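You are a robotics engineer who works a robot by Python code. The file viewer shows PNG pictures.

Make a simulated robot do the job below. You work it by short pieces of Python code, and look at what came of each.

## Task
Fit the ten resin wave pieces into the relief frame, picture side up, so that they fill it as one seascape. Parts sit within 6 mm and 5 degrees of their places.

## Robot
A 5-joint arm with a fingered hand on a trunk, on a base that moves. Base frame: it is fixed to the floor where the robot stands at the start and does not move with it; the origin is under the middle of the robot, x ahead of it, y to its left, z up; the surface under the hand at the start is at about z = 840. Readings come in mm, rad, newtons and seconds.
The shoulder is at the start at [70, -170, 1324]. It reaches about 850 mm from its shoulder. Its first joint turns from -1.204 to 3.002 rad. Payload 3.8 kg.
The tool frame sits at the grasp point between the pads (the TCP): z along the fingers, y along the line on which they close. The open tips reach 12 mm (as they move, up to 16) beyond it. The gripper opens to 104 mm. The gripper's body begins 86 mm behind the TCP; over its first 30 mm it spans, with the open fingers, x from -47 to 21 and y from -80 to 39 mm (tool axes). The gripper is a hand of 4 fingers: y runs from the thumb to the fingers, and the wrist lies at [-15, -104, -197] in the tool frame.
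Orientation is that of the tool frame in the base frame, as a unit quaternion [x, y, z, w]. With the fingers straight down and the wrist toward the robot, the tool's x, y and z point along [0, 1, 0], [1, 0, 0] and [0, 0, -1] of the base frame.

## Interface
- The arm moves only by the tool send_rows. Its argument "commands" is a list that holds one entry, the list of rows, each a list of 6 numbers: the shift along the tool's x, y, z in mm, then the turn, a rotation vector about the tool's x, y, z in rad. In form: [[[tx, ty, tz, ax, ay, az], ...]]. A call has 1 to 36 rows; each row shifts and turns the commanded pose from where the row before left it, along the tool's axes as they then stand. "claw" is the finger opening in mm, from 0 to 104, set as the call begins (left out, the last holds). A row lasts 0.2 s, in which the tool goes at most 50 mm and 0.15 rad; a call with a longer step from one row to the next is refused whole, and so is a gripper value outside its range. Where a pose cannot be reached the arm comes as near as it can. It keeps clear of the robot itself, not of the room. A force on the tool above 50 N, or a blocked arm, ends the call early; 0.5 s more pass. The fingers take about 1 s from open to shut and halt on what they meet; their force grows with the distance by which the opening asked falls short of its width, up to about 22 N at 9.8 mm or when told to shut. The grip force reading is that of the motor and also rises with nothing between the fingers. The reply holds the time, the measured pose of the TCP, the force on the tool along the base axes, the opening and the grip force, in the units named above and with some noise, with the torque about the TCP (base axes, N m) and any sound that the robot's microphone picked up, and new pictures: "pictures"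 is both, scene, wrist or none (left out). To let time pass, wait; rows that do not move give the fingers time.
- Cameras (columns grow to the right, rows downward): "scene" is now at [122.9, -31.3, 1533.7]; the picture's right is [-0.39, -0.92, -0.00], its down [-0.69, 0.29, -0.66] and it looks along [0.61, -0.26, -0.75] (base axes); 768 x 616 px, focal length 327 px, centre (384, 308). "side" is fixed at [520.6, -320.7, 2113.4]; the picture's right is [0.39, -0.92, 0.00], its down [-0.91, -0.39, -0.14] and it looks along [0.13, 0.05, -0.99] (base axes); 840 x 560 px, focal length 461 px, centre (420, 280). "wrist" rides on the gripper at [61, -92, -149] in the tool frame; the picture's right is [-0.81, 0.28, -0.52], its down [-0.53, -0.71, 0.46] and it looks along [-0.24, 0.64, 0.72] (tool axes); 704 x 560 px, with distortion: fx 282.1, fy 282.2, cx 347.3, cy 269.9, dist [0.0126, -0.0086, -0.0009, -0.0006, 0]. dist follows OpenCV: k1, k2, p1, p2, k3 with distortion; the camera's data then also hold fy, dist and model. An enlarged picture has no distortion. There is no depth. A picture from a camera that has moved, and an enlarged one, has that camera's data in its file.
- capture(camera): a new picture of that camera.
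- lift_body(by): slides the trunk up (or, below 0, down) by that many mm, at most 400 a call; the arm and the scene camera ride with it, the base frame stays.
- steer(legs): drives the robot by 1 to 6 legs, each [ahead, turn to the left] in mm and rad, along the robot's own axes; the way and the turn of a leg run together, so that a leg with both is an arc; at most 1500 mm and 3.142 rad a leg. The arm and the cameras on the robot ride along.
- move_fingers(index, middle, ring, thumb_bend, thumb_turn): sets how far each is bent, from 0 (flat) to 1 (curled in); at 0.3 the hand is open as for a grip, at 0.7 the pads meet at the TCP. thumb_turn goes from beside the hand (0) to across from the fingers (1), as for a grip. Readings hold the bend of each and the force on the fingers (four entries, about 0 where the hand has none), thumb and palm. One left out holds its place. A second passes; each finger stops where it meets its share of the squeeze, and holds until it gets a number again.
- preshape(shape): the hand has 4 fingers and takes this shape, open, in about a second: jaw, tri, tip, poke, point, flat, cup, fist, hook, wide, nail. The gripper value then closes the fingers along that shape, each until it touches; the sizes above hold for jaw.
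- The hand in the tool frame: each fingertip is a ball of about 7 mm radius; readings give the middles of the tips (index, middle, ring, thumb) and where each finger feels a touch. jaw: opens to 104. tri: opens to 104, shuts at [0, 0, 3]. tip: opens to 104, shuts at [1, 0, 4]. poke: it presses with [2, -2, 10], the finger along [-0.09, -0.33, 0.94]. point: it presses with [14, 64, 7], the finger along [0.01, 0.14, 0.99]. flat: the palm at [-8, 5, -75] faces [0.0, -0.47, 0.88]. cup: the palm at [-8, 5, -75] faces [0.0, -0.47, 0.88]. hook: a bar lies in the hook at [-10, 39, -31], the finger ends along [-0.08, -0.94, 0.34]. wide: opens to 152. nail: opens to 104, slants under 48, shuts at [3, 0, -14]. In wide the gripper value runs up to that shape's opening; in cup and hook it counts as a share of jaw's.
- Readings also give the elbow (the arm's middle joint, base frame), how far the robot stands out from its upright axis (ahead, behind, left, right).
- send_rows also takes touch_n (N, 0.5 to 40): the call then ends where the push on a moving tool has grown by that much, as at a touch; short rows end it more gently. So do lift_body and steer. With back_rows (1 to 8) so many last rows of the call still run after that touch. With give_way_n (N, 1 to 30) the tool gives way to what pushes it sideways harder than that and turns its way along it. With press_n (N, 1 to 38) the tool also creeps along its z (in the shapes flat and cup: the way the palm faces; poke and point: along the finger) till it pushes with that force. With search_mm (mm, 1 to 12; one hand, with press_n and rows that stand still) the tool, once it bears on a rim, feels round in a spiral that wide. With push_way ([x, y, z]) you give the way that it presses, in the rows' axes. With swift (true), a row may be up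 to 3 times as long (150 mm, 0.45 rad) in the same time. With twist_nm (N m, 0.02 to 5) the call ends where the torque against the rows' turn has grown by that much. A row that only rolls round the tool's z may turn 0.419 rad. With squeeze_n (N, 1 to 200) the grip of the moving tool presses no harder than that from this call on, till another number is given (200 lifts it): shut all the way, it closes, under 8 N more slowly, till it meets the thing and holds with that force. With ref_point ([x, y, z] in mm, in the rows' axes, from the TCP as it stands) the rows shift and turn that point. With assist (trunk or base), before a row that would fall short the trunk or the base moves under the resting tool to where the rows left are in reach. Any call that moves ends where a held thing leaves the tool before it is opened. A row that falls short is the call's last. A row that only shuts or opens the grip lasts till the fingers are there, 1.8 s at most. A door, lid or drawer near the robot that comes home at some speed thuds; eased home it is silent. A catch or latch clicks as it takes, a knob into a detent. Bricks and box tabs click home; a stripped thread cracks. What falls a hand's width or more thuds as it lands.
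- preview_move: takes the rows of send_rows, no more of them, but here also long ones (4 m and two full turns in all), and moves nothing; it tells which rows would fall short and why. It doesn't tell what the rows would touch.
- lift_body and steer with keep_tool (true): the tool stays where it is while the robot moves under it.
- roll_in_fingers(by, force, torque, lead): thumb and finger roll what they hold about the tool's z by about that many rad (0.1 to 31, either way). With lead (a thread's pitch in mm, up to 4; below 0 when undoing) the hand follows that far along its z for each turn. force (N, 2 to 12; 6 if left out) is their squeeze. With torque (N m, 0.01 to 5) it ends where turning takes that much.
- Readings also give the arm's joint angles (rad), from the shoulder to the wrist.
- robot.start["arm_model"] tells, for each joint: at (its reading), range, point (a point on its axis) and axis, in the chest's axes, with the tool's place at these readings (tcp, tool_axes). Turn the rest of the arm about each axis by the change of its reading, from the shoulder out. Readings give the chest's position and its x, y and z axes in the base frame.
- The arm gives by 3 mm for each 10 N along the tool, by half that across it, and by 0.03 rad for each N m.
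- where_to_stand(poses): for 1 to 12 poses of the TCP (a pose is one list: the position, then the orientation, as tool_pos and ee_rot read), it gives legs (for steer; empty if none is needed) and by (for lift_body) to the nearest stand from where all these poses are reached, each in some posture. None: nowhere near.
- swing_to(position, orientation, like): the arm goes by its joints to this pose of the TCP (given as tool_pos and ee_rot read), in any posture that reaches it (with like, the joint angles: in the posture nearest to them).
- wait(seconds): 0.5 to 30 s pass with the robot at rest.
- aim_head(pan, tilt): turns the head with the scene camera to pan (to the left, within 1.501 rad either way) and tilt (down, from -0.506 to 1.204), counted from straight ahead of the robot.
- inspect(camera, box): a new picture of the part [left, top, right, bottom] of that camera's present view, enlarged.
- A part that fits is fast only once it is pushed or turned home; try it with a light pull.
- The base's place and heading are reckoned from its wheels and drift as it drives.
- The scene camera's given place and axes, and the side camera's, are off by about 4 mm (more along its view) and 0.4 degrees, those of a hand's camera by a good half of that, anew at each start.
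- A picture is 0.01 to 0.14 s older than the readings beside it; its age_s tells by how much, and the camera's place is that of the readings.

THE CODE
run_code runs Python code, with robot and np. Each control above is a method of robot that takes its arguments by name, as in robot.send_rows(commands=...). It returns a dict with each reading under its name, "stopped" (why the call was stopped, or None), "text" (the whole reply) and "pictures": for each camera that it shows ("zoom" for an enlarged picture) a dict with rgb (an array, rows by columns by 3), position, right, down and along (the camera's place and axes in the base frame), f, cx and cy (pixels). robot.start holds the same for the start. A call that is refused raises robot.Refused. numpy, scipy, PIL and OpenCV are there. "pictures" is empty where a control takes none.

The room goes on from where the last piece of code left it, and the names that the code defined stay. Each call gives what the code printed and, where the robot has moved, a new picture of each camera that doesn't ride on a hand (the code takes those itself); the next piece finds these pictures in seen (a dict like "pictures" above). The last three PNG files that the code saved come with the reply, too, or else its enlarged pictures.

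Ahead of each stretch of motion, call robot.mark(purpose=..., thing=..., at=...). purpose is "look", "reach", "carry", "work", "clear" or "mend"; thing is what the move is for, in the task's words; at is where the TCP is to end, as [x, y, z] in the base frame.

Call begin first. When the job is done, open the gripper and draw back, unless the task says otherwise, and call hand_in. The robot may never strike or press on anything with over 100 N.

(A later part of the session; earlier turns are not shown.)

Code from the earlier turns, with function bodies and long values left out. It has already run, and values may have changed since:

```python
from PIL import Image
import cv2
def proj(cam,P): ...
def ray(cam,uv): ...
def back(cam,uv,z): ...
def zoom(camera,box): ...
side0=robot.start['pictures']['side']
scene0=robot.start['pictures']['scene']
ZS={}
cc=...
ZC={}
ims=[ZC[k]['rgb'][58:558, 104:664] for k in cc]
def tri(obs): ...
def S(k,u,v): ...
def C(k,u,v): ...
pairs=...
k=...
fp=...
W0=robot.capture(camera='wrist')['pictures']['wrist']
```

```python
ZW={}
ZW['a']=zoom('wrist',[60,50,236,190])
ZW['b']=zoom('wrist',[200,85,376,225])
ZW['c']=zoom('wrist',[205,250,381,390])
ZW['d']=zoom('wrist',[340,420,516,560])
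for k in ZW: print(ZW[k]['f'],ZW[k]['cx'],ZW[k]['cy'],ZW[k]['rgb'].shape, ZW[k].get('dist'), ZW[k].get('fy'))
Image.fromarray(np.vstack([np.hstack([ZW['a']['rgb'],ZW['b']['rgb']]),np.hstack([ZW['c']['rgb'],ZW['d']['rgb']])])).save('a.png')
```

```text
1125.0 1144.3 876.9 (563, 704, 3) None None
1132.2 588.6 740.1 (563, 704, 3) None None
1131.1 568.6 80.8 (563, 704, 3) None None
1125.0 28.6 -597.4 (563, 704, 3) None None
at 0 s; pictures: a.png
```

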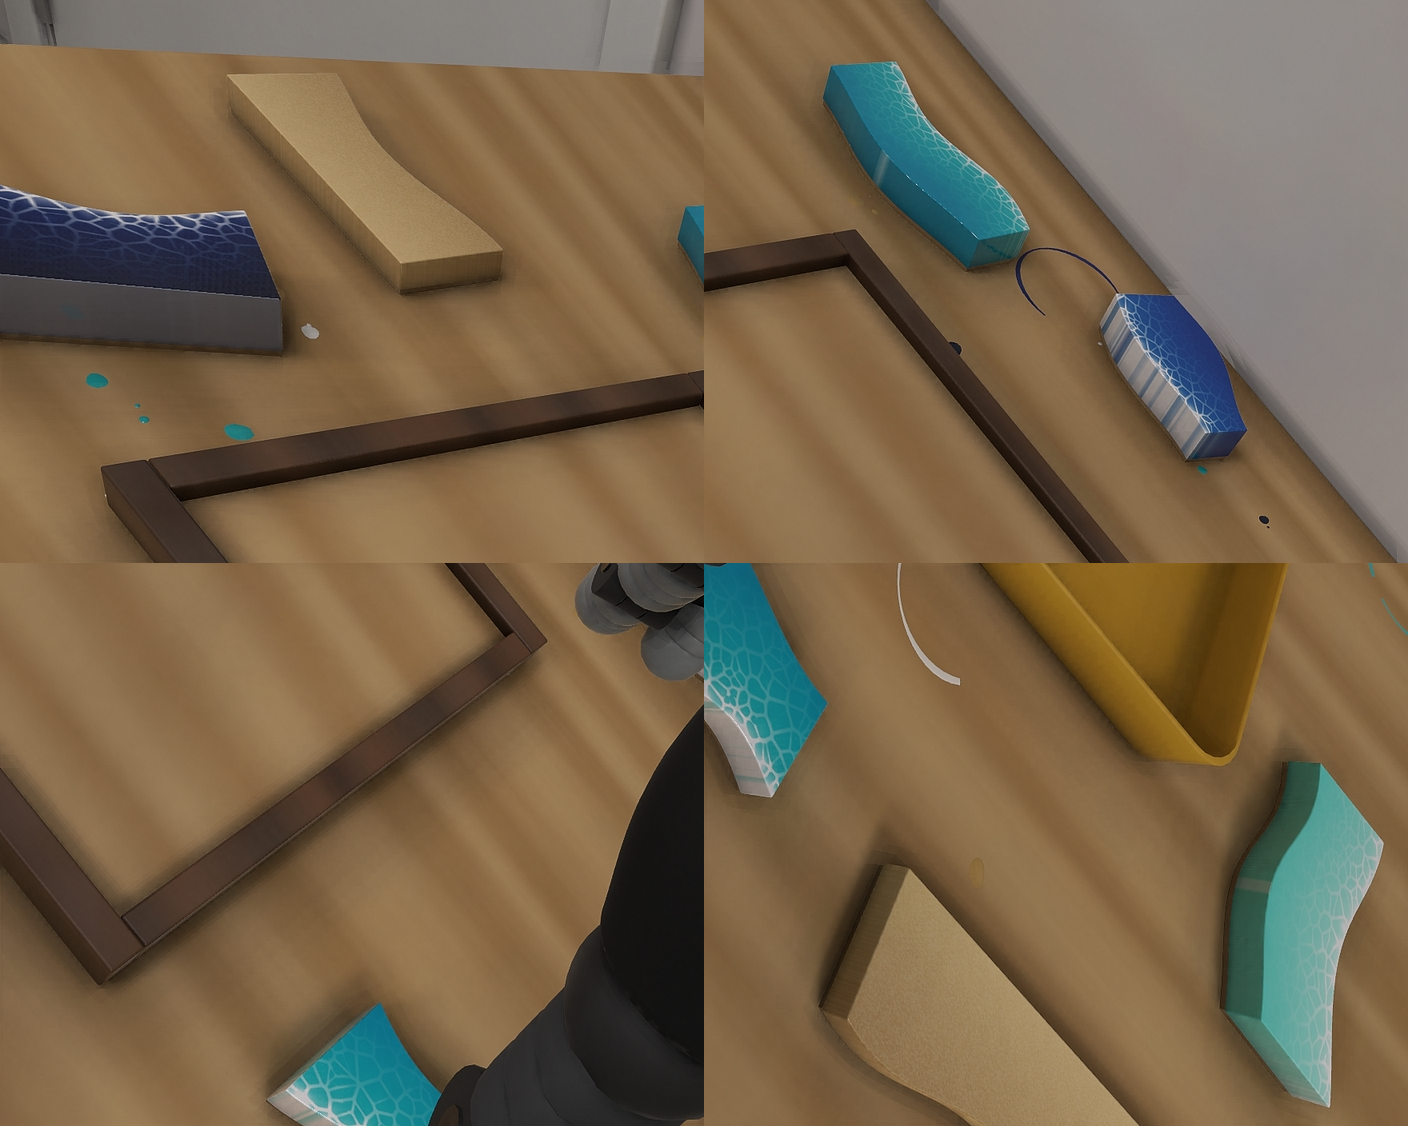

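```python
from scipy.optimize import least_squares
from scipy.spatial.transform import Rotation as Rot
def Wm(u,v):
    k={(0,0):'a',(1,0):'b',(0,1):'c',(1,1):'d'}[(int(u//704),int(v//563))]
    return ('w',ZW[k],(u%704,v%563))
def Ss(k,u,v): return ('s',)+S(k,u,v)
def Cc(k,u,v): return ('c',)+C(k,u,v)
def SF(u,v): return ('s',ZS['frame'],(u,v-616))
def CF(u,v): return ('c',ZC['frame'],(u,v))
pts=[]
def add(name,cl,*o): pts.append((name,cl,list(o)))
add('navyL0','navy',Ss('navyL',106,326),Cc('navyL',100,385))
add('navyL1','navy',Ss('navyL',407,150),Cc('navyL',345,77),Wm(245,211))
add('navyL2','navy',Ss('navyL',452,236),Cc('navyL',437,98),Wm(279,298))
add('navyL3','navy',Ss('navyL',140,394),Cc('navyL',181,406))
add('sandS0','sand',Ss('sandS',720,243),Cc('sandS',695,282),Wm(227,74))
add('sandS1','sand',Ss('sandS',790,173),Cc('sandS',731,207),Wm(337,73))
add('sandS2','sand',Ss('sandS',962,316),Cc('sandS',972,191),Wm(502,250))
add('sandS3','sand',Ss('sandS',889,391),Cc('sandS',945,266),Wm(400,263))
add('tealS0','teal',Ss('tealS',157,781),Cc('tealS',146,762),Wm(832,66))
add('tealS1','teal',Ss('tealS',222,722),Cc('tealS',171,707),Wm(896,61))
add('tealS2','teal',Ss('tealS',392,906),Cc('tealS',404,708),Wm(1029,229))
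add('tealS3','teal',Ss('tealS',338,957),Cc('tealS',389,755),Wm(977,239))
add('blueS0','blue',Ss('blueS',753,770),Cc('blueS',740,741),Wm(1117,294))
add('blueS1','blue',Ss('blueS',830,730),Wm(1180,296))
add('blueS2','blue',Ss('blueS',923,911),Cc('blueS',941,726),Wm(1246,430))
add('blueS3','blue',Ss('blueS',870,937),Cc('blueS',922,757),Wm(1206,432))
add('sandL0','sand',Ss('sandL',166,657),Cc('sandL',53,213),Wm(910,867))
add('sandL1','sand',Ss('sandL',477,957),Cc('sandL',482,194))
add('sandL2','sand',Ss('sandL',417,1022),Cc('sandL',514,266))
add('sandL3','sand',Ss('sandL',91,739),Cc('sandL',77,306),Wm(853,1021))
add('aquaS0','aqua',Ss('aquaS',899,721),Cc('aquaS',771,154),Wm(1321,763))
add('aquaS1','aqua',Ss('aquaS',970,799),Cc('aquaS',867,155),Wm(1383,841))
add('aquaS2','aqua',Ss('aquaS',788,970),Cc('aquaS',927,325),Wm(1329,1107))
add('aquaS3','aqua',Ss('aquaS',719,896),Cc('aquaS',831,324),Wm(1262,1019))
for i,(s,c) in enumerate(pairs['blueL'][:4]): add('blueL%d'%i,'blue',Ss('blueL',*s),Cc('blueL',*c))
for i,(s,c) in enumerate(pairs['aquaL'][:4]): add('aquaL%d'%i,'aqua',Ss('aquaL',*s),Cc('aquaL',*c))
add('tealL0','teal',Ss('tealL',750,108),Wm(379,1003))
add('tealL1','teal',Ss('tealL',673,177),Wm(281,1095))
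add('tealL2','teal',Ss('tealL',1006,402),Wm(827,703))
add('tealL3','teal',Ss('tealL',945,458),Wm(772,797))
add('st0','table',Ss('navyL',480,218),Cc('navyL',456,111),Wm(310,331))
add('st1','table',Ss('navyL',368,351),Cc('navyL',414,258),Wm(97,380))
add('st2','table',Ss('navyL',461,356),Cc('navyL',514,201),Wm(239,432))
add('st3','table',Ss('navyL',404,374),Cc('navyL',466,249),Wm(144,419))
add('st4','table',Ss('blueS',893,960),Cc('blueS',944,790),Wm(1202,469))
add('st5','table',Ss('blueS',977,1003),Cc('blueS',1027,773),Wm(1264,519))
add('st6','table',Ss('sandL',266,678),Cc('sandL',125,188),Wm(977,871))
add('st7','table',Ss('aquaL',1040,268),Cc('aquaL',889,637))
add('st8','table',Ss('aquaL',1004,254),Cc('aquaL',862,650))
add('st9','table',SF(262,1117),CF(399,572))
add('foNL','frame',Ss('navyL',396,457),CF(51,468),Wm(102,467))
add('fiNL','frame',Ss('navyL',441,455),CF(85,447),Wm(172,487))
add('foFL','frame',Ss('tealS',208,1018),CF(189,139),Wm(855,230))
add('fiFL','frame',Ss('tealS',205,1057),CF(204,154),Wm(847,255))
add('foFR','frame',SF(698,968),CF(713,135),Wm(547,641))
add('fiFR','frame',SF(669,962),CF(688,151),Wm(513,631))
add('foNR','frame',CF(683,465),Wm(103,982))
add('fiNR','frame',CF(656,444),Wm(122,916))
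add('ffFL','floor',CF(208,162),Wm(848,266))
classes=['table','frame','floor','sand','aqua','teal','blue','navy']
def adj(cam,d):
    c=dict(cam); R=Rot.from_rotvec(d[3:]).as_matrix()
    c['position']=cam['position']+d[:3]
    A=np.stack([cam['right'],cam['down'],cam['along']],1); U,_,Vt=np.linalg.svd(A); A=R@(U@Vt)
    c['right'],c['down'],c['along']=A.T
    return c
def unpack(x):
    return {'s':x[0:6],'c':x[6:12],'w':x[12:18]},dict(zip(classes,x[18:26])),x[26:].reshape(-1,2)
def res(x,verbose=False):
    D,Z,XY=unpack(x); out=[]
    for (n,cl,obs),xy in zip(pts,XY):
        P=np.r_[xy,Z[cl]]; e=[]
        for t,cam,uv in obs:
            c=adj(cam,D[t]); r=(proj(c,P)-np.array(uv)-0.5)/1.3; out+=list(r); e.append(r*1.3)
        if verbose: print(n,P.round(1),np.round(e,1).tolist())
    for t,(sp,sr) in {'s':(4,0.005),'c':(4,0.005),'w':(2,0.003)}.items():
        out+=list(D[t][:3]/sp)+list(D[t][3:]/sr)
    out.append((Z['table']-840)/5)
    return np.array(out)
x0=np.r_[np.zeros(18),[840,856,846,856,860,864,868,872],np.concatenate([back(o[0][1],np.array(o[0][2],float),855)[:2] for n,c,o in pts])]
sol=least_squares(res,x0,loss='soft_l1',x_scale=np.r_[[1,1,1,.001,.001,.001]*3,np.ones(len(x0)-18)])
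res(sol.x,True)
D,Z,XY=unpack(sol.x); print(D,Z)
PT={n:np.r_[xy,Z[cl]] for (n,cl,o),xy in zip(pts,XY)}
```

```text
navyL0 [740.9 327.9 865.8] [[-0.5, 0.2], [0.2, -0.4]]
navyL1 [873.7 235.9 865.8] [[0.6, -0.3], [0.3, 0.2], [-0.5, -0.2]]
navyL2 [844.1 199.  865.8] [[-0.2, -1.0], [0.7, 0.5], [-0.2, 0.2]]
navyL3 [717.7 298.8 865.8] [[-0.1, 0.2], [-0.1, -0.3]]
sandS0 [948.8 303.2 854. ] [[0.0, 0.1], [-0.5, -0.5], [-0.1, 0.7]]
sandS1 [994.3 287.9 854. ] [[0.1, -0.7], [0.6, 0.3], [-0.5, 0.2]]
sandS2 [960.2 181.8 854. ] [[-1.0, 0.9], [0.1, -0.6], [0.8, -0.8]]
sandS3 [912.9 197.5 854. ] [[-0.2, 0.7], [-2.1, 0.2], [1.6, 0.2]]
tealS0 [1068.9  151.1  860. ] [[0.1, 0.8], [-0.1, -2.2], [-0.4, -0.4]]
tealS1 [1108.9  135.2  860. ] [[-0.0, -0.3], [0.5, -0.5], [-1.0, 0.3]]
tealS2 [1056.2   22.6  860. ] [[0.9, -1.2], [0.3, 2.0], [-1.1, 0.4]]
tealS3 [1022.1   36.1  860. ] [[-0.5, -0.1], [-1.0, 0.4], [2.2, 1.0]]
blueS0 [1053.1  -36.   863.6] [[0.1, 0.4], [0.1, -0.2], [0.1, -0.7]]
blueS1 [1086.   -62.1  863.6] [[1.7, 0.3], [-4.9, -0.4]]
blueS2 [1021.1 -137.   863.6] [[0.9, -0.5], [-0.2, 1.5], [-0.5, 0.4]]
blueS3 [ 999.3 -119.2  863.6] [[0.6, 0.1], [-3.7, 2.5], [1.6, 0.2]]
sandL0 [ 531.5 -422.9  854. ] [[-0.8, -0.1], [0.4, -0.7], [0.1, 0.1]]
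sandL1 [ 466.  -597.5  854. ] [[-0.1, -0.2], [0.2, 0.1]]
sandL2 [ 430.  -583.9  854. ] [[0.1, 0.1], [-0.1, 0.1]]
sandL3 [ 485.4 -406.7  854. ] [[0.2, 0.5], [3.3, -0.3], [-3.8, -0.8]]
aquaS0 [ 633.4 -649.4  857.2] [[-0.3, -0.4], [0.2, -0.3], [0.2, 0.3]]
aquaS1 [ 614.3 -690.6  857.2] [[0.6, -0.4], [-2.0, 0.1], [0.3, 1.5]]
aquaS2 [ 513.8 -643.5  857.2] [[-0.6, 0.1], [0.0, 0.1], [0.9, -0.3]]
aquaS3 [ 531.6 -604.5  857.2] [[0.2, -0.2], [0.3, 0.0], [-0.5, 0.0]]
blueL0 [ 673.1 -799.7  863.6] [[-0.3, -0.2], [0.4, -0.3]]
blueL1 [ 667.6 -829.6  863.6] [[-0.1, 0.9], [-0.6, -1.0]]
blueL2 [ 470.9 -805.3  863.6] [[-0.2, -0.4], [0.4, -0.0]]
blueL3 [ 479.1 -756.6  863.6] [[-0.9, -1.1], [3.1, -0.6]]
aquaL0 [ 398.5 -607.3  857.2] [[0.5, 0.6], [-0.9, 0.2]]
aquaL1 [ 324.1 -778.1  857.2] [[0.7, 0.5], [-1.0, 0.6]]
aquaL2 [ 295.2 -765.7  857.2] [[-0.0, 0.1], [-0.0, -0.1]]
aquaL3 [ 355.6 -588.9  857.2] [[-0.4, -1.0], [1.0, 0.0]]
tealL0 [ 642.3 -213.1  860. ] [[-0.4, -0.3], [0.4, 0.2]]
tealL1 [ 598.3 -193.3  860. ] [[-3.1, 3.1], [1.5, -1.1]]
tealL2 [ 566.9 -370.   860. ] [[0.1, -0.7], [-0.0, 0.4]]
tealL3 [ 533.4 -355.   860. ] [[0.3, -0.1], [-0.3, 0.1]]
st0 [864.5 202.3 836.5] [[0.2, 0.4], [-0.8, -0.1], [0.3, 0.1]]
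st1 [784.3 223.2 836.5] [[0.1, -0.4], [0.5, -0.3], [-0.6, 0.1]]
st2 [799.2 181.5 836.5] [[0.2, -0.1], [0.6, 0.0], [-0.4, -0.5]]
st3 [780.5 202.6 836.5] [[-0.1, 0.1], [0.1, -0.4], [-0.2, 0.0]]
st4 [1003.5 -129.1  836.5] [[-0.0, -0.1], [0.0, 0.2], [0.1, 0.1]]
st5 [ 999.4 -174.3  836.5] [[0.2, 0.1], [0.1, 0.0], [-0.2, -0.3]]
st6 [ 541.  -469.4  836.5] [[0.1, -0.2], [-0.3, -0.2], [0.1, 0.4]]
st7 [ 383.8 -763.6  836.5] [[0.2, 0.1], [-0.2, 0.2]]
st8 [ 383.1 -747.2  836.5] [[0.4, 0.0], [-0.3, 0.5]]
st9 [619.1  27.7 836.5] [[-0.6, -0.3], [0.4, -0.0]]
foNL [738.6 179.6 858.9] [[0.2, -0.3], [-0.3, 0.4], [0.1, 0.3]]
fiNL [746.7 162.1 858.9] [[-3.2, 0.7], [-0.4, -0.9], [0.7, 0.2]]
foFL [970.7  80.1 858.9] [[0.0, 0.3], [0.6, -0.5], [-0.3, -0.7]]
fiFL [952.4  73.5 858.9] [[-0.2, 0.5], [0.3, -0.0], [0.4, -1.2]]
foFR [ 840.5 -221.6  858.9] [[0.9, -1.1], [-0.4, 1.3], [-0.0, 0.6]]
fiFR [ 834.2 -203.   858.9] [[2.7, 2.8], [-0.3, -0.3], [-0.9, -0.7]]
foNR [ 605.  -121.6  858.9] [[-1.8, 6.2], [1.4, 0.1]]
fiNR [ 627.1 -115.2  858.9] [[0.3, -0.3], [-0.2, -0.0]]
ffFL [961.2  74.6 844.9] [[-0.0, -0.1], [-0.0, 0.0]]
{'s': array([-1.25018722e-02, -1.52012770e+00,  9.51317378e-01,  4.21593953e-03,
        2.75477122e-03,  1.74667939e-04]), 'c': array([ 5.22371917e+00, -6.95204864e-01, -3.79538703e+00,  5.15750178e-03,
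        1.86171084e-03, -5.06323599e-03]), 'w': array([-8.60942420e-01,  5.45938907e-01,  1.02769274e+00, -3.48683852e-03,
        9.18517940e-04,  1.33473202e-03])} {'table': np.float64(836.5175815515585), 'frame': np.float64(858.9079993810532), 'floor': np.float64(844.8643852542021), 'sand': np.float64(853.9895260997916), 'aqua': np.float64(857.15642794742), 'teal': np.float64(860.0204458617178), 'blue': np.float64(863.6182091301763), 'navy': np.float64(865.7971936513114)}
at 0 s; pictures: none, as the robot has not moved
```

```python
a=zoom('side',[300,0,450,100]); b=zoom('scene',[0,0,300,240])
Image.fromarray(a['rgb']).save('a.png')
c=zoom('scene',[205,262,325,358])
Image.fromarray(c['rgb']).resize((1536,1232),Image.LANCZOS).save('b.png')
```

```text
at 0 s; pictures: a.png, b.png
```

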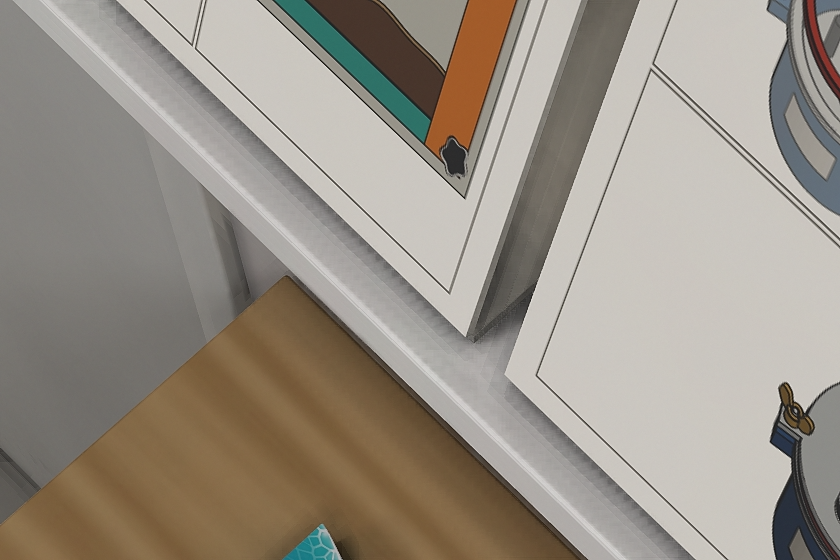

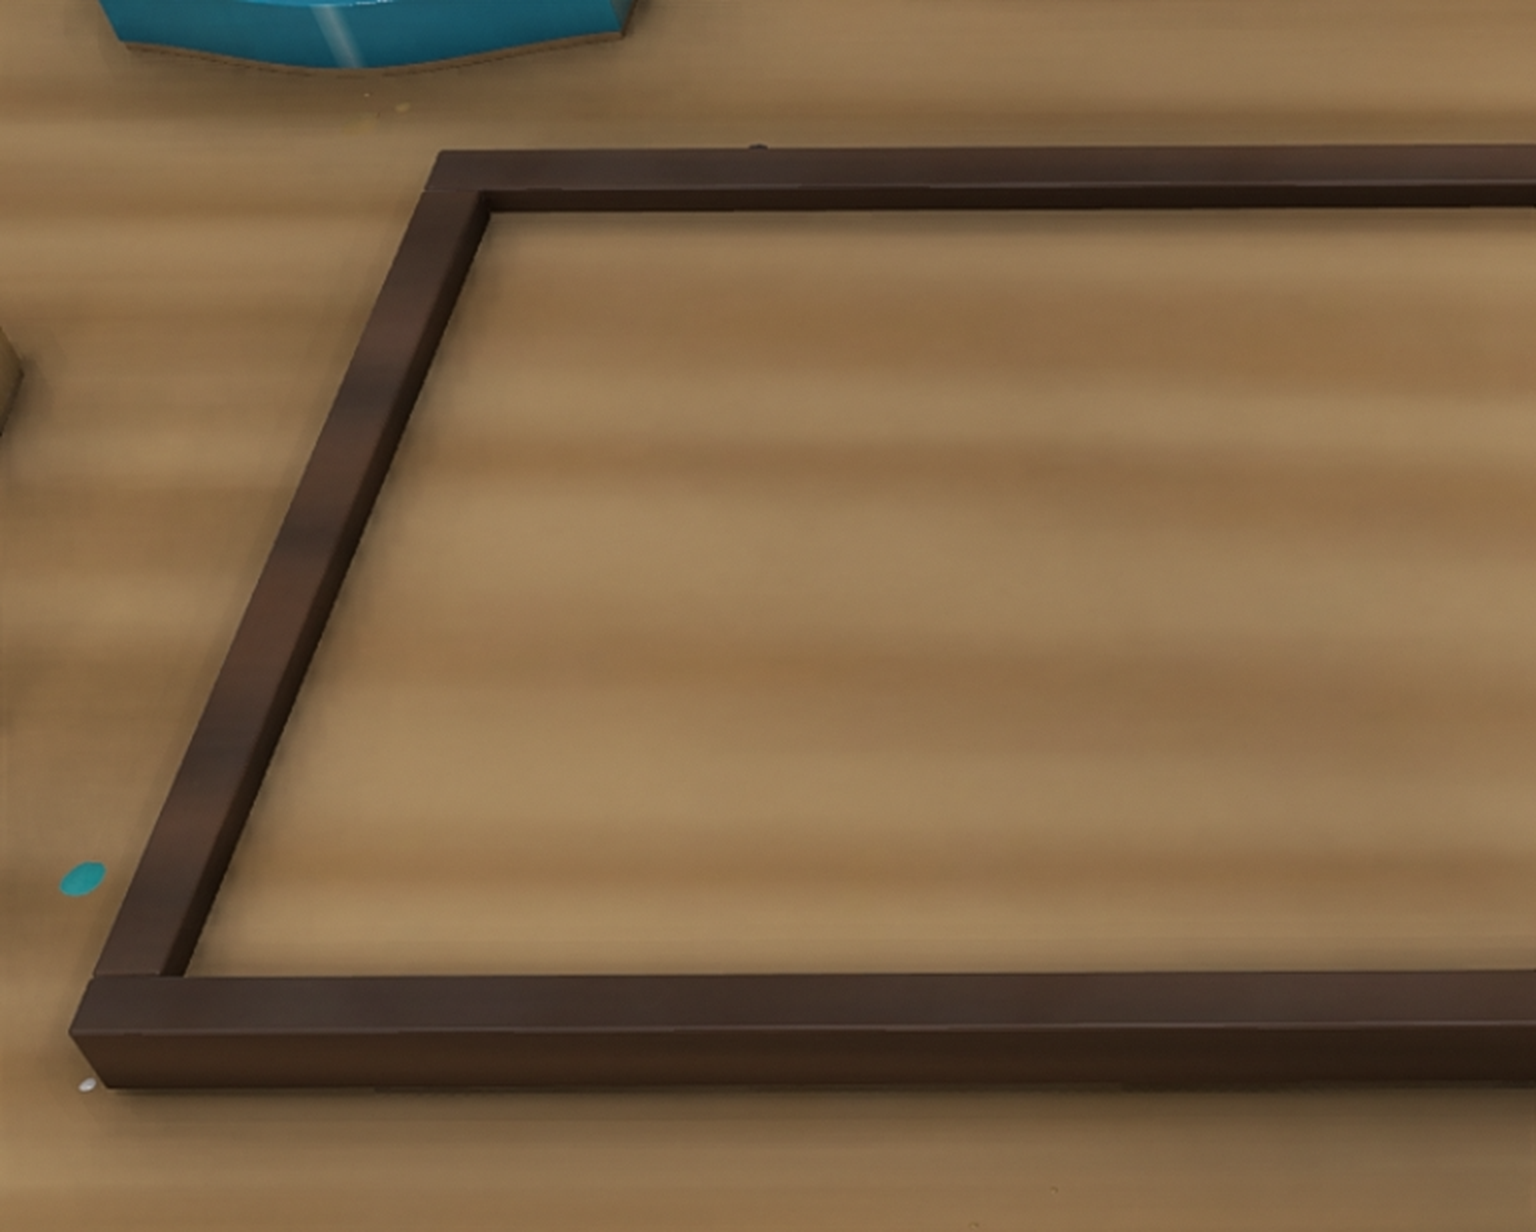

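```python
def sidec(cam): return adj(cam,D['s'])
cz=adj(c,D['c'])
def hgt(cam,top,bot,ztop):
    P=back(cam,np.array(top,float),ztop)
    zs=np.arange(ztop-40,ztop,0.1); e=[abs(proj(cam,np.r_[P[:2],z])[1]-bot[1]) for z in zs]
    return zs[np.argmin(e)]
print('floor',hgt(cz,(700/2,189/2),(0,210/2),858.9),'outer',hgt(cz,(300/2,1033/2),(0,1089/2),858.9))
F0=(PT['fiNL']+PT['fiFL']+PT['fiFR']+PT['fiNR'])/4
e=(PT['fiFR']-PT['fiFL'])+(PT['fiNR']-PT['fiNL']); e/=np.linalg.norm(e)
Ux=e; Vx=np.array([-e[1],e[0],0]); print(F0,Ux,Vx,np.degrees(np.arctan2(Vx[1],Vx[0])))
def rect(cam,c,ang,z,w,h,s=4):
    # image right = angle ang in base, up = ang+90deg
    ux=np.array([np.cos(ang),np.sin(ang)]); vy=np.array([-ux[1],ux[0]])
    a=(np.arange(int(w*s))+0.5)/s-w/2; b=h/2-(np.arange(int(h*s))+0.5)/s
    A,B=np.meshgrid(a,b)
    P=np.stack([c[0]+A*ux[0]+B*vy[0],c[1]+A*ux[1]+B*vy[1],np.full_like(A,z)],-1)
    uv=(proj(cam,P)-0.5).astype(np.float32)
    return cv2.remap(cam['rgb'],uv[...,0],uv[...,1],cv2.INTER_CUBIC)
H={'sand':17.5,'aqua':20.5,'teal':23.5,'blue':26.7,'navy':29.5}; ZT=836.5
for i,(u,v) in enumerate([(212,143),(418,352),(350,417),(152,200)]):
    cam,uv=S('navyS',u,v); PT['navyS%d'%i]=back(sidec(cam),np.array(uv)+.5,ZT+H['navy'])
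# the ends: corner pairs (left end, right end) with sand side down and navy side up
ends={'sandS':((0,1),(3,2)),'sandL':((1,2),(0,3)),'aquaS':((1,0),(2,3)),'aquaL':((3,0),(2,1)),'tealS':((2,3),(1,0)),'tealL':((1,0),(3,2)),'blueS':((0,1),(3,2)),'blueL':((3,2),(0,1)),'navyS':((3,0),(2,1)),'navyL':((1,2),(0,3))}
P0={}
tiles=[]
for k,(l,r) in ends.items():
    p=[PT[k+str(i)][:2] for i in range(4)]
    v=(p[l[1]]-p[l[0]])+(p[r[1]]-p[r[0]]); ang=np.arctan2(v[1],v[0])-np.pi/2
    cen=np.mean(p,0); P0[k]=[cen[0],cen[1],ang]
    ux=np.array([np.cos(ang),np.sin(ang)]); vy=np.array([-ux[1],ux[0]])
    print(k,cen.round(1),'yaw vs frame',round((np.degrees(ang-np.arctan2(Ux[1],Ux[0]))+180)%360-180,1),'UV',((cen-F0[:2])@Ux[:2]).round(1),((cen-F0[:2])@Vx[:2]).round(1),[[((p[i]-cen)@ux).round(1),((p[i]-cen)@vy).round(1)] for i in l+r])
    tiles.append(rect(sidec(ZS[k]),cen,ang,ZT+H[k[:4]],220,90,3))
Image.fromarray(np.vstack([np.hstack(tiles[i:i+2]) for i in (8,6,4,2,0)])).save('a.png')
```

```text
floor 852.2000000000075 outer 839.7000000000047
[790.07312581 -20.64442745 858.90799938] [-0.39451184 -0.91889086  0.        ] [ 0.91889086 -0.39451184  0.        ] -23.235532324168457
sandS [954.  242.6] yaw vs frame 4.8 UV -306.6 46.8 [[np.float64(-55.8), np.float64(-24.2)], [np.float64(-55.7), np.float64(23.9)], [np.float64(55.8), np.float64(-24.7)], [np.float64(55.7), np.float64(25.1)]]
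sandL [ 478.2 -502.8] yaw vs frame -176.7 UV 566.0 -96.4 [[np.float64(-93.2), np.float64(-20.8)], [np.float64(-92.7), np.float64(17.7)], [np.float64(93.2), np.float64(-22.9)], [np.float64(92.7), np.float64(26.0)]]
aquaS [ 573.3 -647. ] yaw vs frame 88.5 UV 661.1 47.9 [[np.float64(55.5), np.float64(-22.4)], [np.float64(55.6), np.float64(23.0)], [np.float64(-55.5), np.float64(-21.7)], [np.float64(-55.6), np.float64(21.1)]]
aquaL [ 343.4 -685. ] yaw vs frame 0.0 UV 786.7 -148.4 [[np.float64(-93.2), np.float64(-26.6)], [np.float64(-93.2), np.float64(20.1)], [np.float64(93.2), np.float64(-12.4)], [np.float64(93.2), np.float64(19.0)]]
tealS [1064.    86.3] yaw vs frame -178.4 UV -206.3 209.6 [[np.float64(-62.1), np.float64(-16.2)], [np.float64(-62.0), np.float64(20.5)], [np.float64(62.1), np.float64(-23.7)], [np.float64(62.0), np.float64(19.4)]]
tealL [ 585.2 -282.8] yaw vs frame -0.9 UV 321.7 -84.8 [[np.float64(-87.1), np.float64(-24.8)], [np.float64(-87.0), np.float64(23.5)], [np.float64(87.1), np.float64(-17.8)], [np.float64(87.0), np.float64(19.0)]]
blueS [1039.9  -88.6] yaw vs frame -15.5 UV -36.1 256.4 [[np.float64(-49.3), np.float64(-22.6)], [np.float64(-49.5), np.float64(19.4)], [np.float64(49.3), np.float64(-12.4)], [np.float64(49.5), np.float64(15.7)]]
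blueL [ 572.6 -797.8] yaw vs frame -76.6 UV 799.9 106.8 [[np.float64(99.3), np.float64(-24.6)], [np.float64(99.0), np.float64(24.9)], [np.float64(-99.3), np.float64(-15.3)], [np.float64(-99.0), np.float64(15.0)]]
navyS [ 925.3 -310.1] yaw vs frame 0.5 UV 212.6 238.4 [[np.float64(-67.8), np.float64(-17.1)], [np.float64(-67.9), np.float64(21.9)], [np.float64(67.8), np.float64(-24.3)], [np.float64(67.9), np.float64(19.5)]]
navyL [794.1 265.4] yaw vs frame -105.4 UV -264.4 -109.2 [[np.float64(-80.6), np.float64(-26.6)], [np.float64(-80.5), np.float64(20.7)], [np.float64(80.6), np.float64(-15.7)], [np.float64(80.5), np.float64(21.6)]]
at 0 s; pictures: a.png
```

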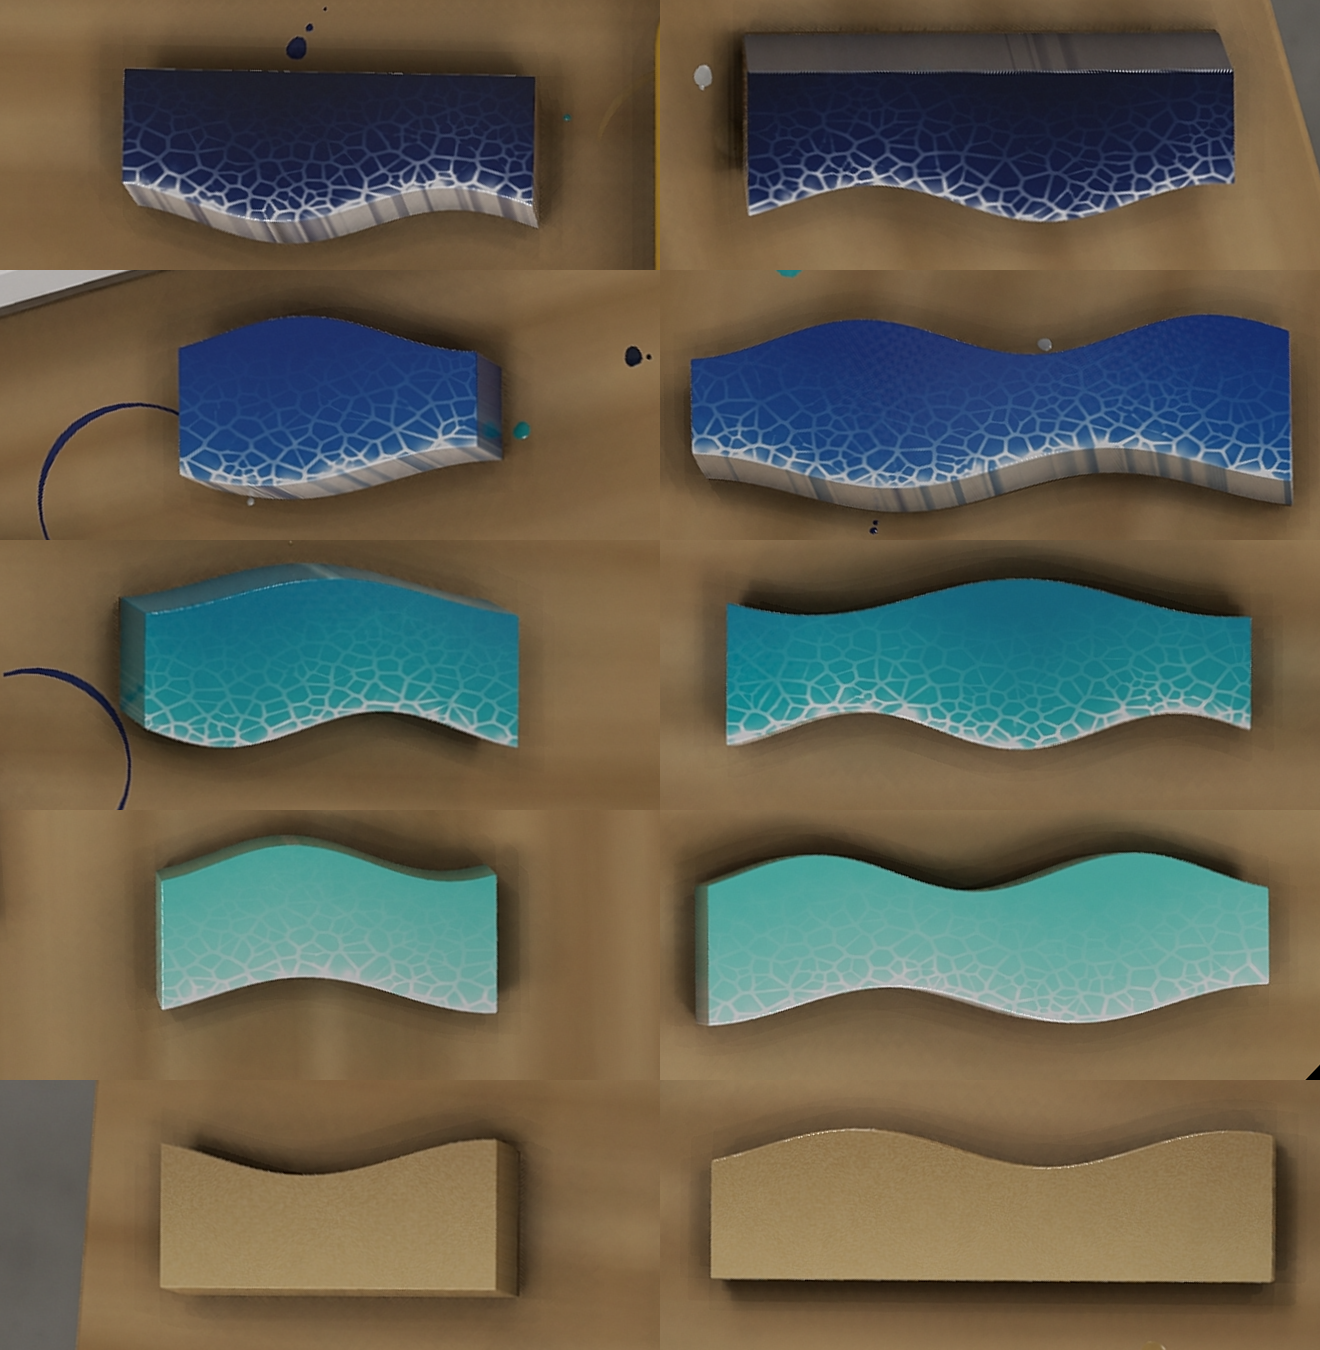

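```python
from scipy.interpolate import CubicSpline
from scipy.ndimage import gaussian_filter, map_coordinates
raw={
'navyS':((0,0),[(124,69),(535,77)],[(124,183),(160,188),(200,201),(240,216),(275,221),(310,217),(350,204),(400,190),(440,184),(490,189),(533,205)]),
'navyL':((660,0),[(748,72),(1233,70)],[(749,215),(790,201),(830,189),(870,184),(910,188),(960,203),(1000,216),(1045,222),(1090,216),(1140,200),(1190,186),(1233,183)]),
'blueS':((0,270),[(179,348),(220,335),(260,321),(305,315),(350,320),(400,336),(440,347),(477,352)],[(179,473),(215,482),(260,485),(310,478),(360,464),(410,451),(450,445),(477,444)]),
'blueL':((660,270),[(692,360),(730,353),(780,335),(820,323),(860,320),(900,324),(950,341),(990,351),(1030,355),(1080,348),(1130,331),(1170,319),(1210,315),(1250,320),(1288,330)],[(692,450),(740,458),(790,472),(840,484),(885,487),(930,482),(980,468),(1030,454),(1080,447),(1120,446),(1170,452),(1220,468),(1260,478),(1290,479)]),
'tealS':((0,540),[(145,614),(190,608),(240,595),(290,582),(330,578),(380,583),(430,597),(480,610),(518,616)],[(145,725),(180,740),(215,747),(260,742),(310,724),(350,714),(385,711),(430,718),(480,737),(517,747)]),
'tealL':((660,540),[(728,604),(760,611),(800,616),(850,611),(900,598),(960,584),(1020,578),(1070,583),(1130,599),(1190,612),(1220,616),(1251,617)],[(727,746),(770,731),(810,717),(860,711),(900,716),(950,735),(990,746),(1025,749),(1070,741),(1120,722),(1170,712),(1210,716),(1250,729)]),
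'aquaS':((0,810),[(163,881),(200,868),(240,853),(290,845),(340,852),(390,870),(430,880),(460,881),(497,874)],[(163,1009),(200,1002),(250,986),(305,977),(360,982),(410,999),(460,1010),(497,1012)]),
'aquaL':((660,810),[(709,886),(750,869),(790,857),(825,855),(870,864),(920,883),(965,890),(1010,884),(1060,865),(1100,855),(1140,853),(1180,859),(1230,877),(1269,888)],[(710,1025),(750,1019),(800,1003),(850,990),(890,986),(940,992),(990,1008),(1040,1020),(1080,1023),(1130,1016),(1180,1000),(1230,987),(1269,983)]),
'sandS':((0,1080),[(161,1143),(200,1155),(250,1169),(300,1174),(350,1169),(400,1155),(450,1144),(497,1139)],[(161,1287),(497,1290)]),
'sandL':((660,1080),[(712,1161),(750,1151),(800,1136),(850,1129),(900,1133),(950,1149),(1000,1163),(1045,1167),(1090,1162),(1140,1148),(1190,1136),(1235,1131),(1273,1135)],[(711,1278),(1273,1282)])}
EP={}; SC=6; tl=[]
for k,(o,t,b) in raw.items():
    im=rect(sidec(ZS[k]),P0[k][:2],P0[k][2],ZT+H[k[:4]],220,90,SC).astype(float)
    g=gaussian_filter(im,(1.2,1.2,0)); vis=im.astype(np.uint8).copy()
    f=lambda p:np.stack([(np.array(p)[:,0]+.5-o[0])/3-110,45-(np.array(p)[:,1]+.5-o[1])/3],1)
    t=f(t); b=f(b); E={}
    def refine(p,n,rng=1.2):
        s=np.arange(-rng,rng+.01,0.05); out=[]
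        for pi,ni in zip(p,n):
            tt=np.array([-ni[1],ni[0]]); val=0
            q=pi+s[:,None,None]*ni+np.linspace(-1,1,5)[None,:,None]*tt
            val=np.stack([map_coordinates(g[...,c],[(45-q[...,1])*SC-.5,(q[...,0]+110)*SC-.5],order=1).mean(1) for c in range(3)],1)
            gr=np.linalg.norm(np.gradient(val,axis=0),axis=1)
            out.append(pi+s[np.argmax(gr)]*ni)
        return np.array(out)
    for nm,p in (('t',t),('b',b)):
        sp=CubicSpline(p[:,0],p[:,1]); xs=np.arange(p[0,0]+2,p[-1,0]-2,2.5); n=np.stack([-sp(xs,1),np.ones_like(xs)],1); n/=np.linalg.norm(n,axis=1)[:,None]
        E[nm]=refine(np.stack([xs,sp(xs)],1),n)
    for nm,i in (('l',0),('r',-1)):
        s=np.linspace(.08,.92,12)[:,None]; E[nm]=refine(b[i]+s*(t[i]-b[i]),np.tile([1.,0],(12,1)))
    EP[k]=E
    for p in np.vstack(list(E.values())): cv2.circle(vis,(int((p[0]+110)*SC),int((45-p[1])*SC)),2,(255,0,0),-1)
    tl.append(cv2.resize(vis,(770,315),interpolation=cv2.INTER_AREA))
Image.fromarray(np.vstack([np.hstack(tl[i:i+2]) for i in (0,2,4,6,8)])).save('a.png')
rows=[('sandL','sandS'),('aquaS','aquaL'),('tealL','tealS'),('blueS','blueL'),('navyL','navyS')]
names=[k for r in rows for k in r]
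def T2(p,pose):
    c,s=np.cos(pose[2]),np.sin(pose[2]); p=np.asarray(p,float); return np.stack([pose[0]+c*p[...,0]-s*p[...,1],pose[1]+s*p[...,0]+c*p[...,1]],-1)
knots=np.linspace(-152,152,17)
def unp(x):
    poses=dict(zip(names,x[:30].reshape(10,3))); B=x[30:30+68].reshape(4,17); cuts=x[98:103]; W,Dp=x[103:105]
    return poses,[CubicSpline(knots,b) for b in B],cuts,W,Dp
def r2(x):
    poses,B,cuts,W,Dp=unp(x); out=[]
    for j,(a,b) in enumerate(rows):
        for side_,k in enumerate((a,b)):
            E={n:T2(p,poses[k]) for n,p in EP[k].items()}
            out+=list(E['b'][:,1]-(B[j-1](E['b'][:,0]) if j>0 else -Dp/2))
            out+=list(E['t'][:,1]-(B[j](E['t'][:,0]) if j<4 else Dp/2))
            out+=list(E['l'][:,0]-(-W/2 if side_==0 else cuts[j]))
            out+=list(E['r'][:,0]-(W/2 if side_==1 else cuts[j]))
    return np.array(out)
L0={k:raw[k][1][-1][0]/3-raw[k][1][0][0]/3 for k in names}
x0=np.r_[np.concatenate([[-149+L0[a]/2,-88+44*j,0,149-L0[b]/2,-88+44*j,0] for j,(a,b) in enumerate(rows)]),np.repeat([-66,-22,22,66],17),[-149+L0[a] for a,b in rows],298,220]
s2=least_squares(r2,x0,loss='soft_l1',f_scale=0.3)
poses,B,cuts,W,Dp=unp(s2.x); print('rms',np.sqrt(np.mean(r2(s2.x)**2)),W,Dp,cuts)
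for k in names: print(k,poses[k][:2].round(1),np.degrees(poses[k][2]).round(2))
```

```text
rms 0.34789705363376483 298.9527510180503 220.03034874413885 [ 37.54722615 -37.4448771   25.07553615 -50.15496295  12.51823942]
sandL [-56.6 -88.2] 0.36
sandS [ 94.  -85.3] 0.47
aquaS [-93.1 -48.9] -0.15
aquaL [ 56.5 -45.8] -0.24
tealL [-61.9  -3.3] 0.39
tealS [86.7 -3.1] 0.42
blueS [-99.1  42.9] -0.75
blueL [49.5 44. ] -0.78
navyL [-68.8  89.2] -0.11
navyS [81.4 89.3] 1.08
at 0 s; pictures: a.png
```

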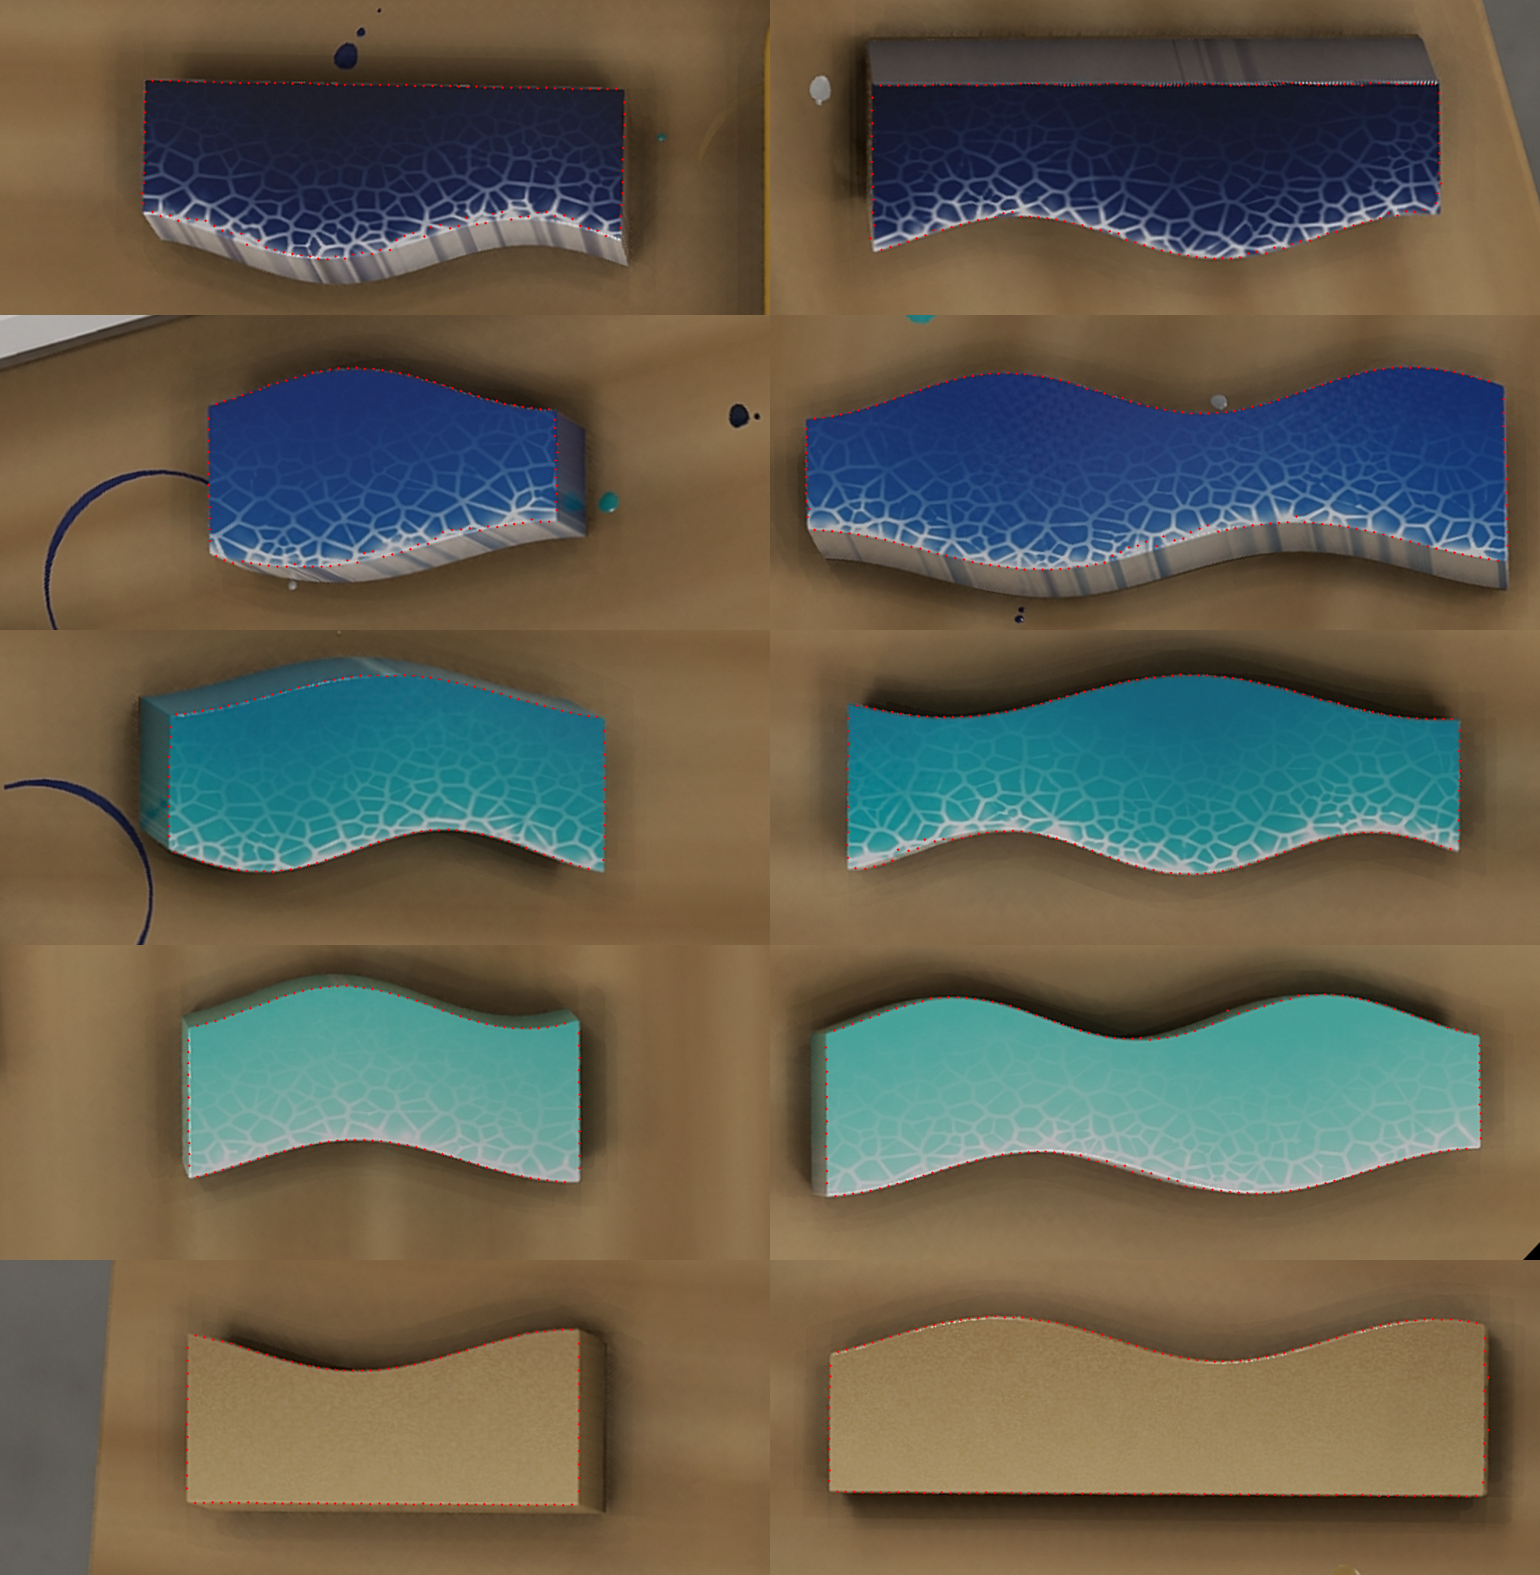

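```python
FA=np.arctan2(Ux[1],Ux[0])
def toUV(P): P=np.asarray(P,float); return np.stack([(P[...,:2]-F0[:2])@Ux[:2],(P[...,:2]-F0[:2])@Vx[:2]],-1)
def frUV(u,v,z=0): return np.r_[F0[:2]+u*Ux[:2]+v*Vx[:2],z]
s0=sidec(side0); 
for nm,uv in (('NL',(216.5,167.5)),('NR',(545,514)),('FR',(682,371)),('FL',(351.3,49.3))): print(nm,toUV(back(s0,np.array(uv),ZT)).round(1))
print('robot',toUV([0,0]))
for nm,uv in (('trayN',(517,349)),('trayL',(455,286)),('trayF',(516,226)),('trayR',(579,287))): print(nm,toUV(back(s0,np.array(uv),ZT+35)).round(1))
# wall shelf front edge
Pa,ea=tri([(sidec(side0),(300,0)),(adj(scene0,D['c']),(0,12))])
sc0=adj(scene0,D['c'])
for z in (1350,1400,1450,1500): print(z,toUV(back(s0,np.array([450,152.]),z)).round(0),toUV(back(sc0,np.array([384,8.]),z)).round(0))
tiles=[]
corn=[(-150.5,112),(150.5,112),(-150.5,-112),(150.5,-112)]
for camn,dd in (('side','s'),('scene','c'),('wrist','w')):
    base={'side':side0,'scene':scene0,'wrist':W0}[camn]; row=[]
    for u,v in corn:
        P=frUV(u,v,858.9); uv=proj(adj(base,D[dd]),P); h,w=base['rgb'].shape[:2]
        zc=adj(zoom(camn,[uv[0]-w/12,uv[1]-h/12,uv[0]+w/12,uv[1]+h/12]),D[dd])
        im=rect(zc,P,FA,858.9,44,44,8)
        for i in range(0,352,16): cv2.line(im,(i,172),(i,180),(255,255,255),1); cv2.line(im,(172,i),(180,i),(255,255,255),1)
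        row.append((255*(im/255.)**0.6).astype(np.uint8))
    tiles.append(np.hstack(row))
Image.fromarray(np.vstack(tiles)).save('a.png')
```

```text
NL [-394.9 -212.6]
NR [ 922.6 -199.4]
FR [921.6 332.4]
FL [-399.6  320.9]
robot [ 292.72322787 -734.13544281]
trayN [566.7  44.9]
trayL [331.7  42.9]
trayF [327.8 281.2]
trayR [565.  284.4]
1350 [177. 134.] [ 277. 1061.]
1400 [190. 117.] [276. 598.]
1450 [204. 100.] [274. 136.]
1500 [218.  82.] [ 272. -327.]
at 0 s; pictures: a.png
```

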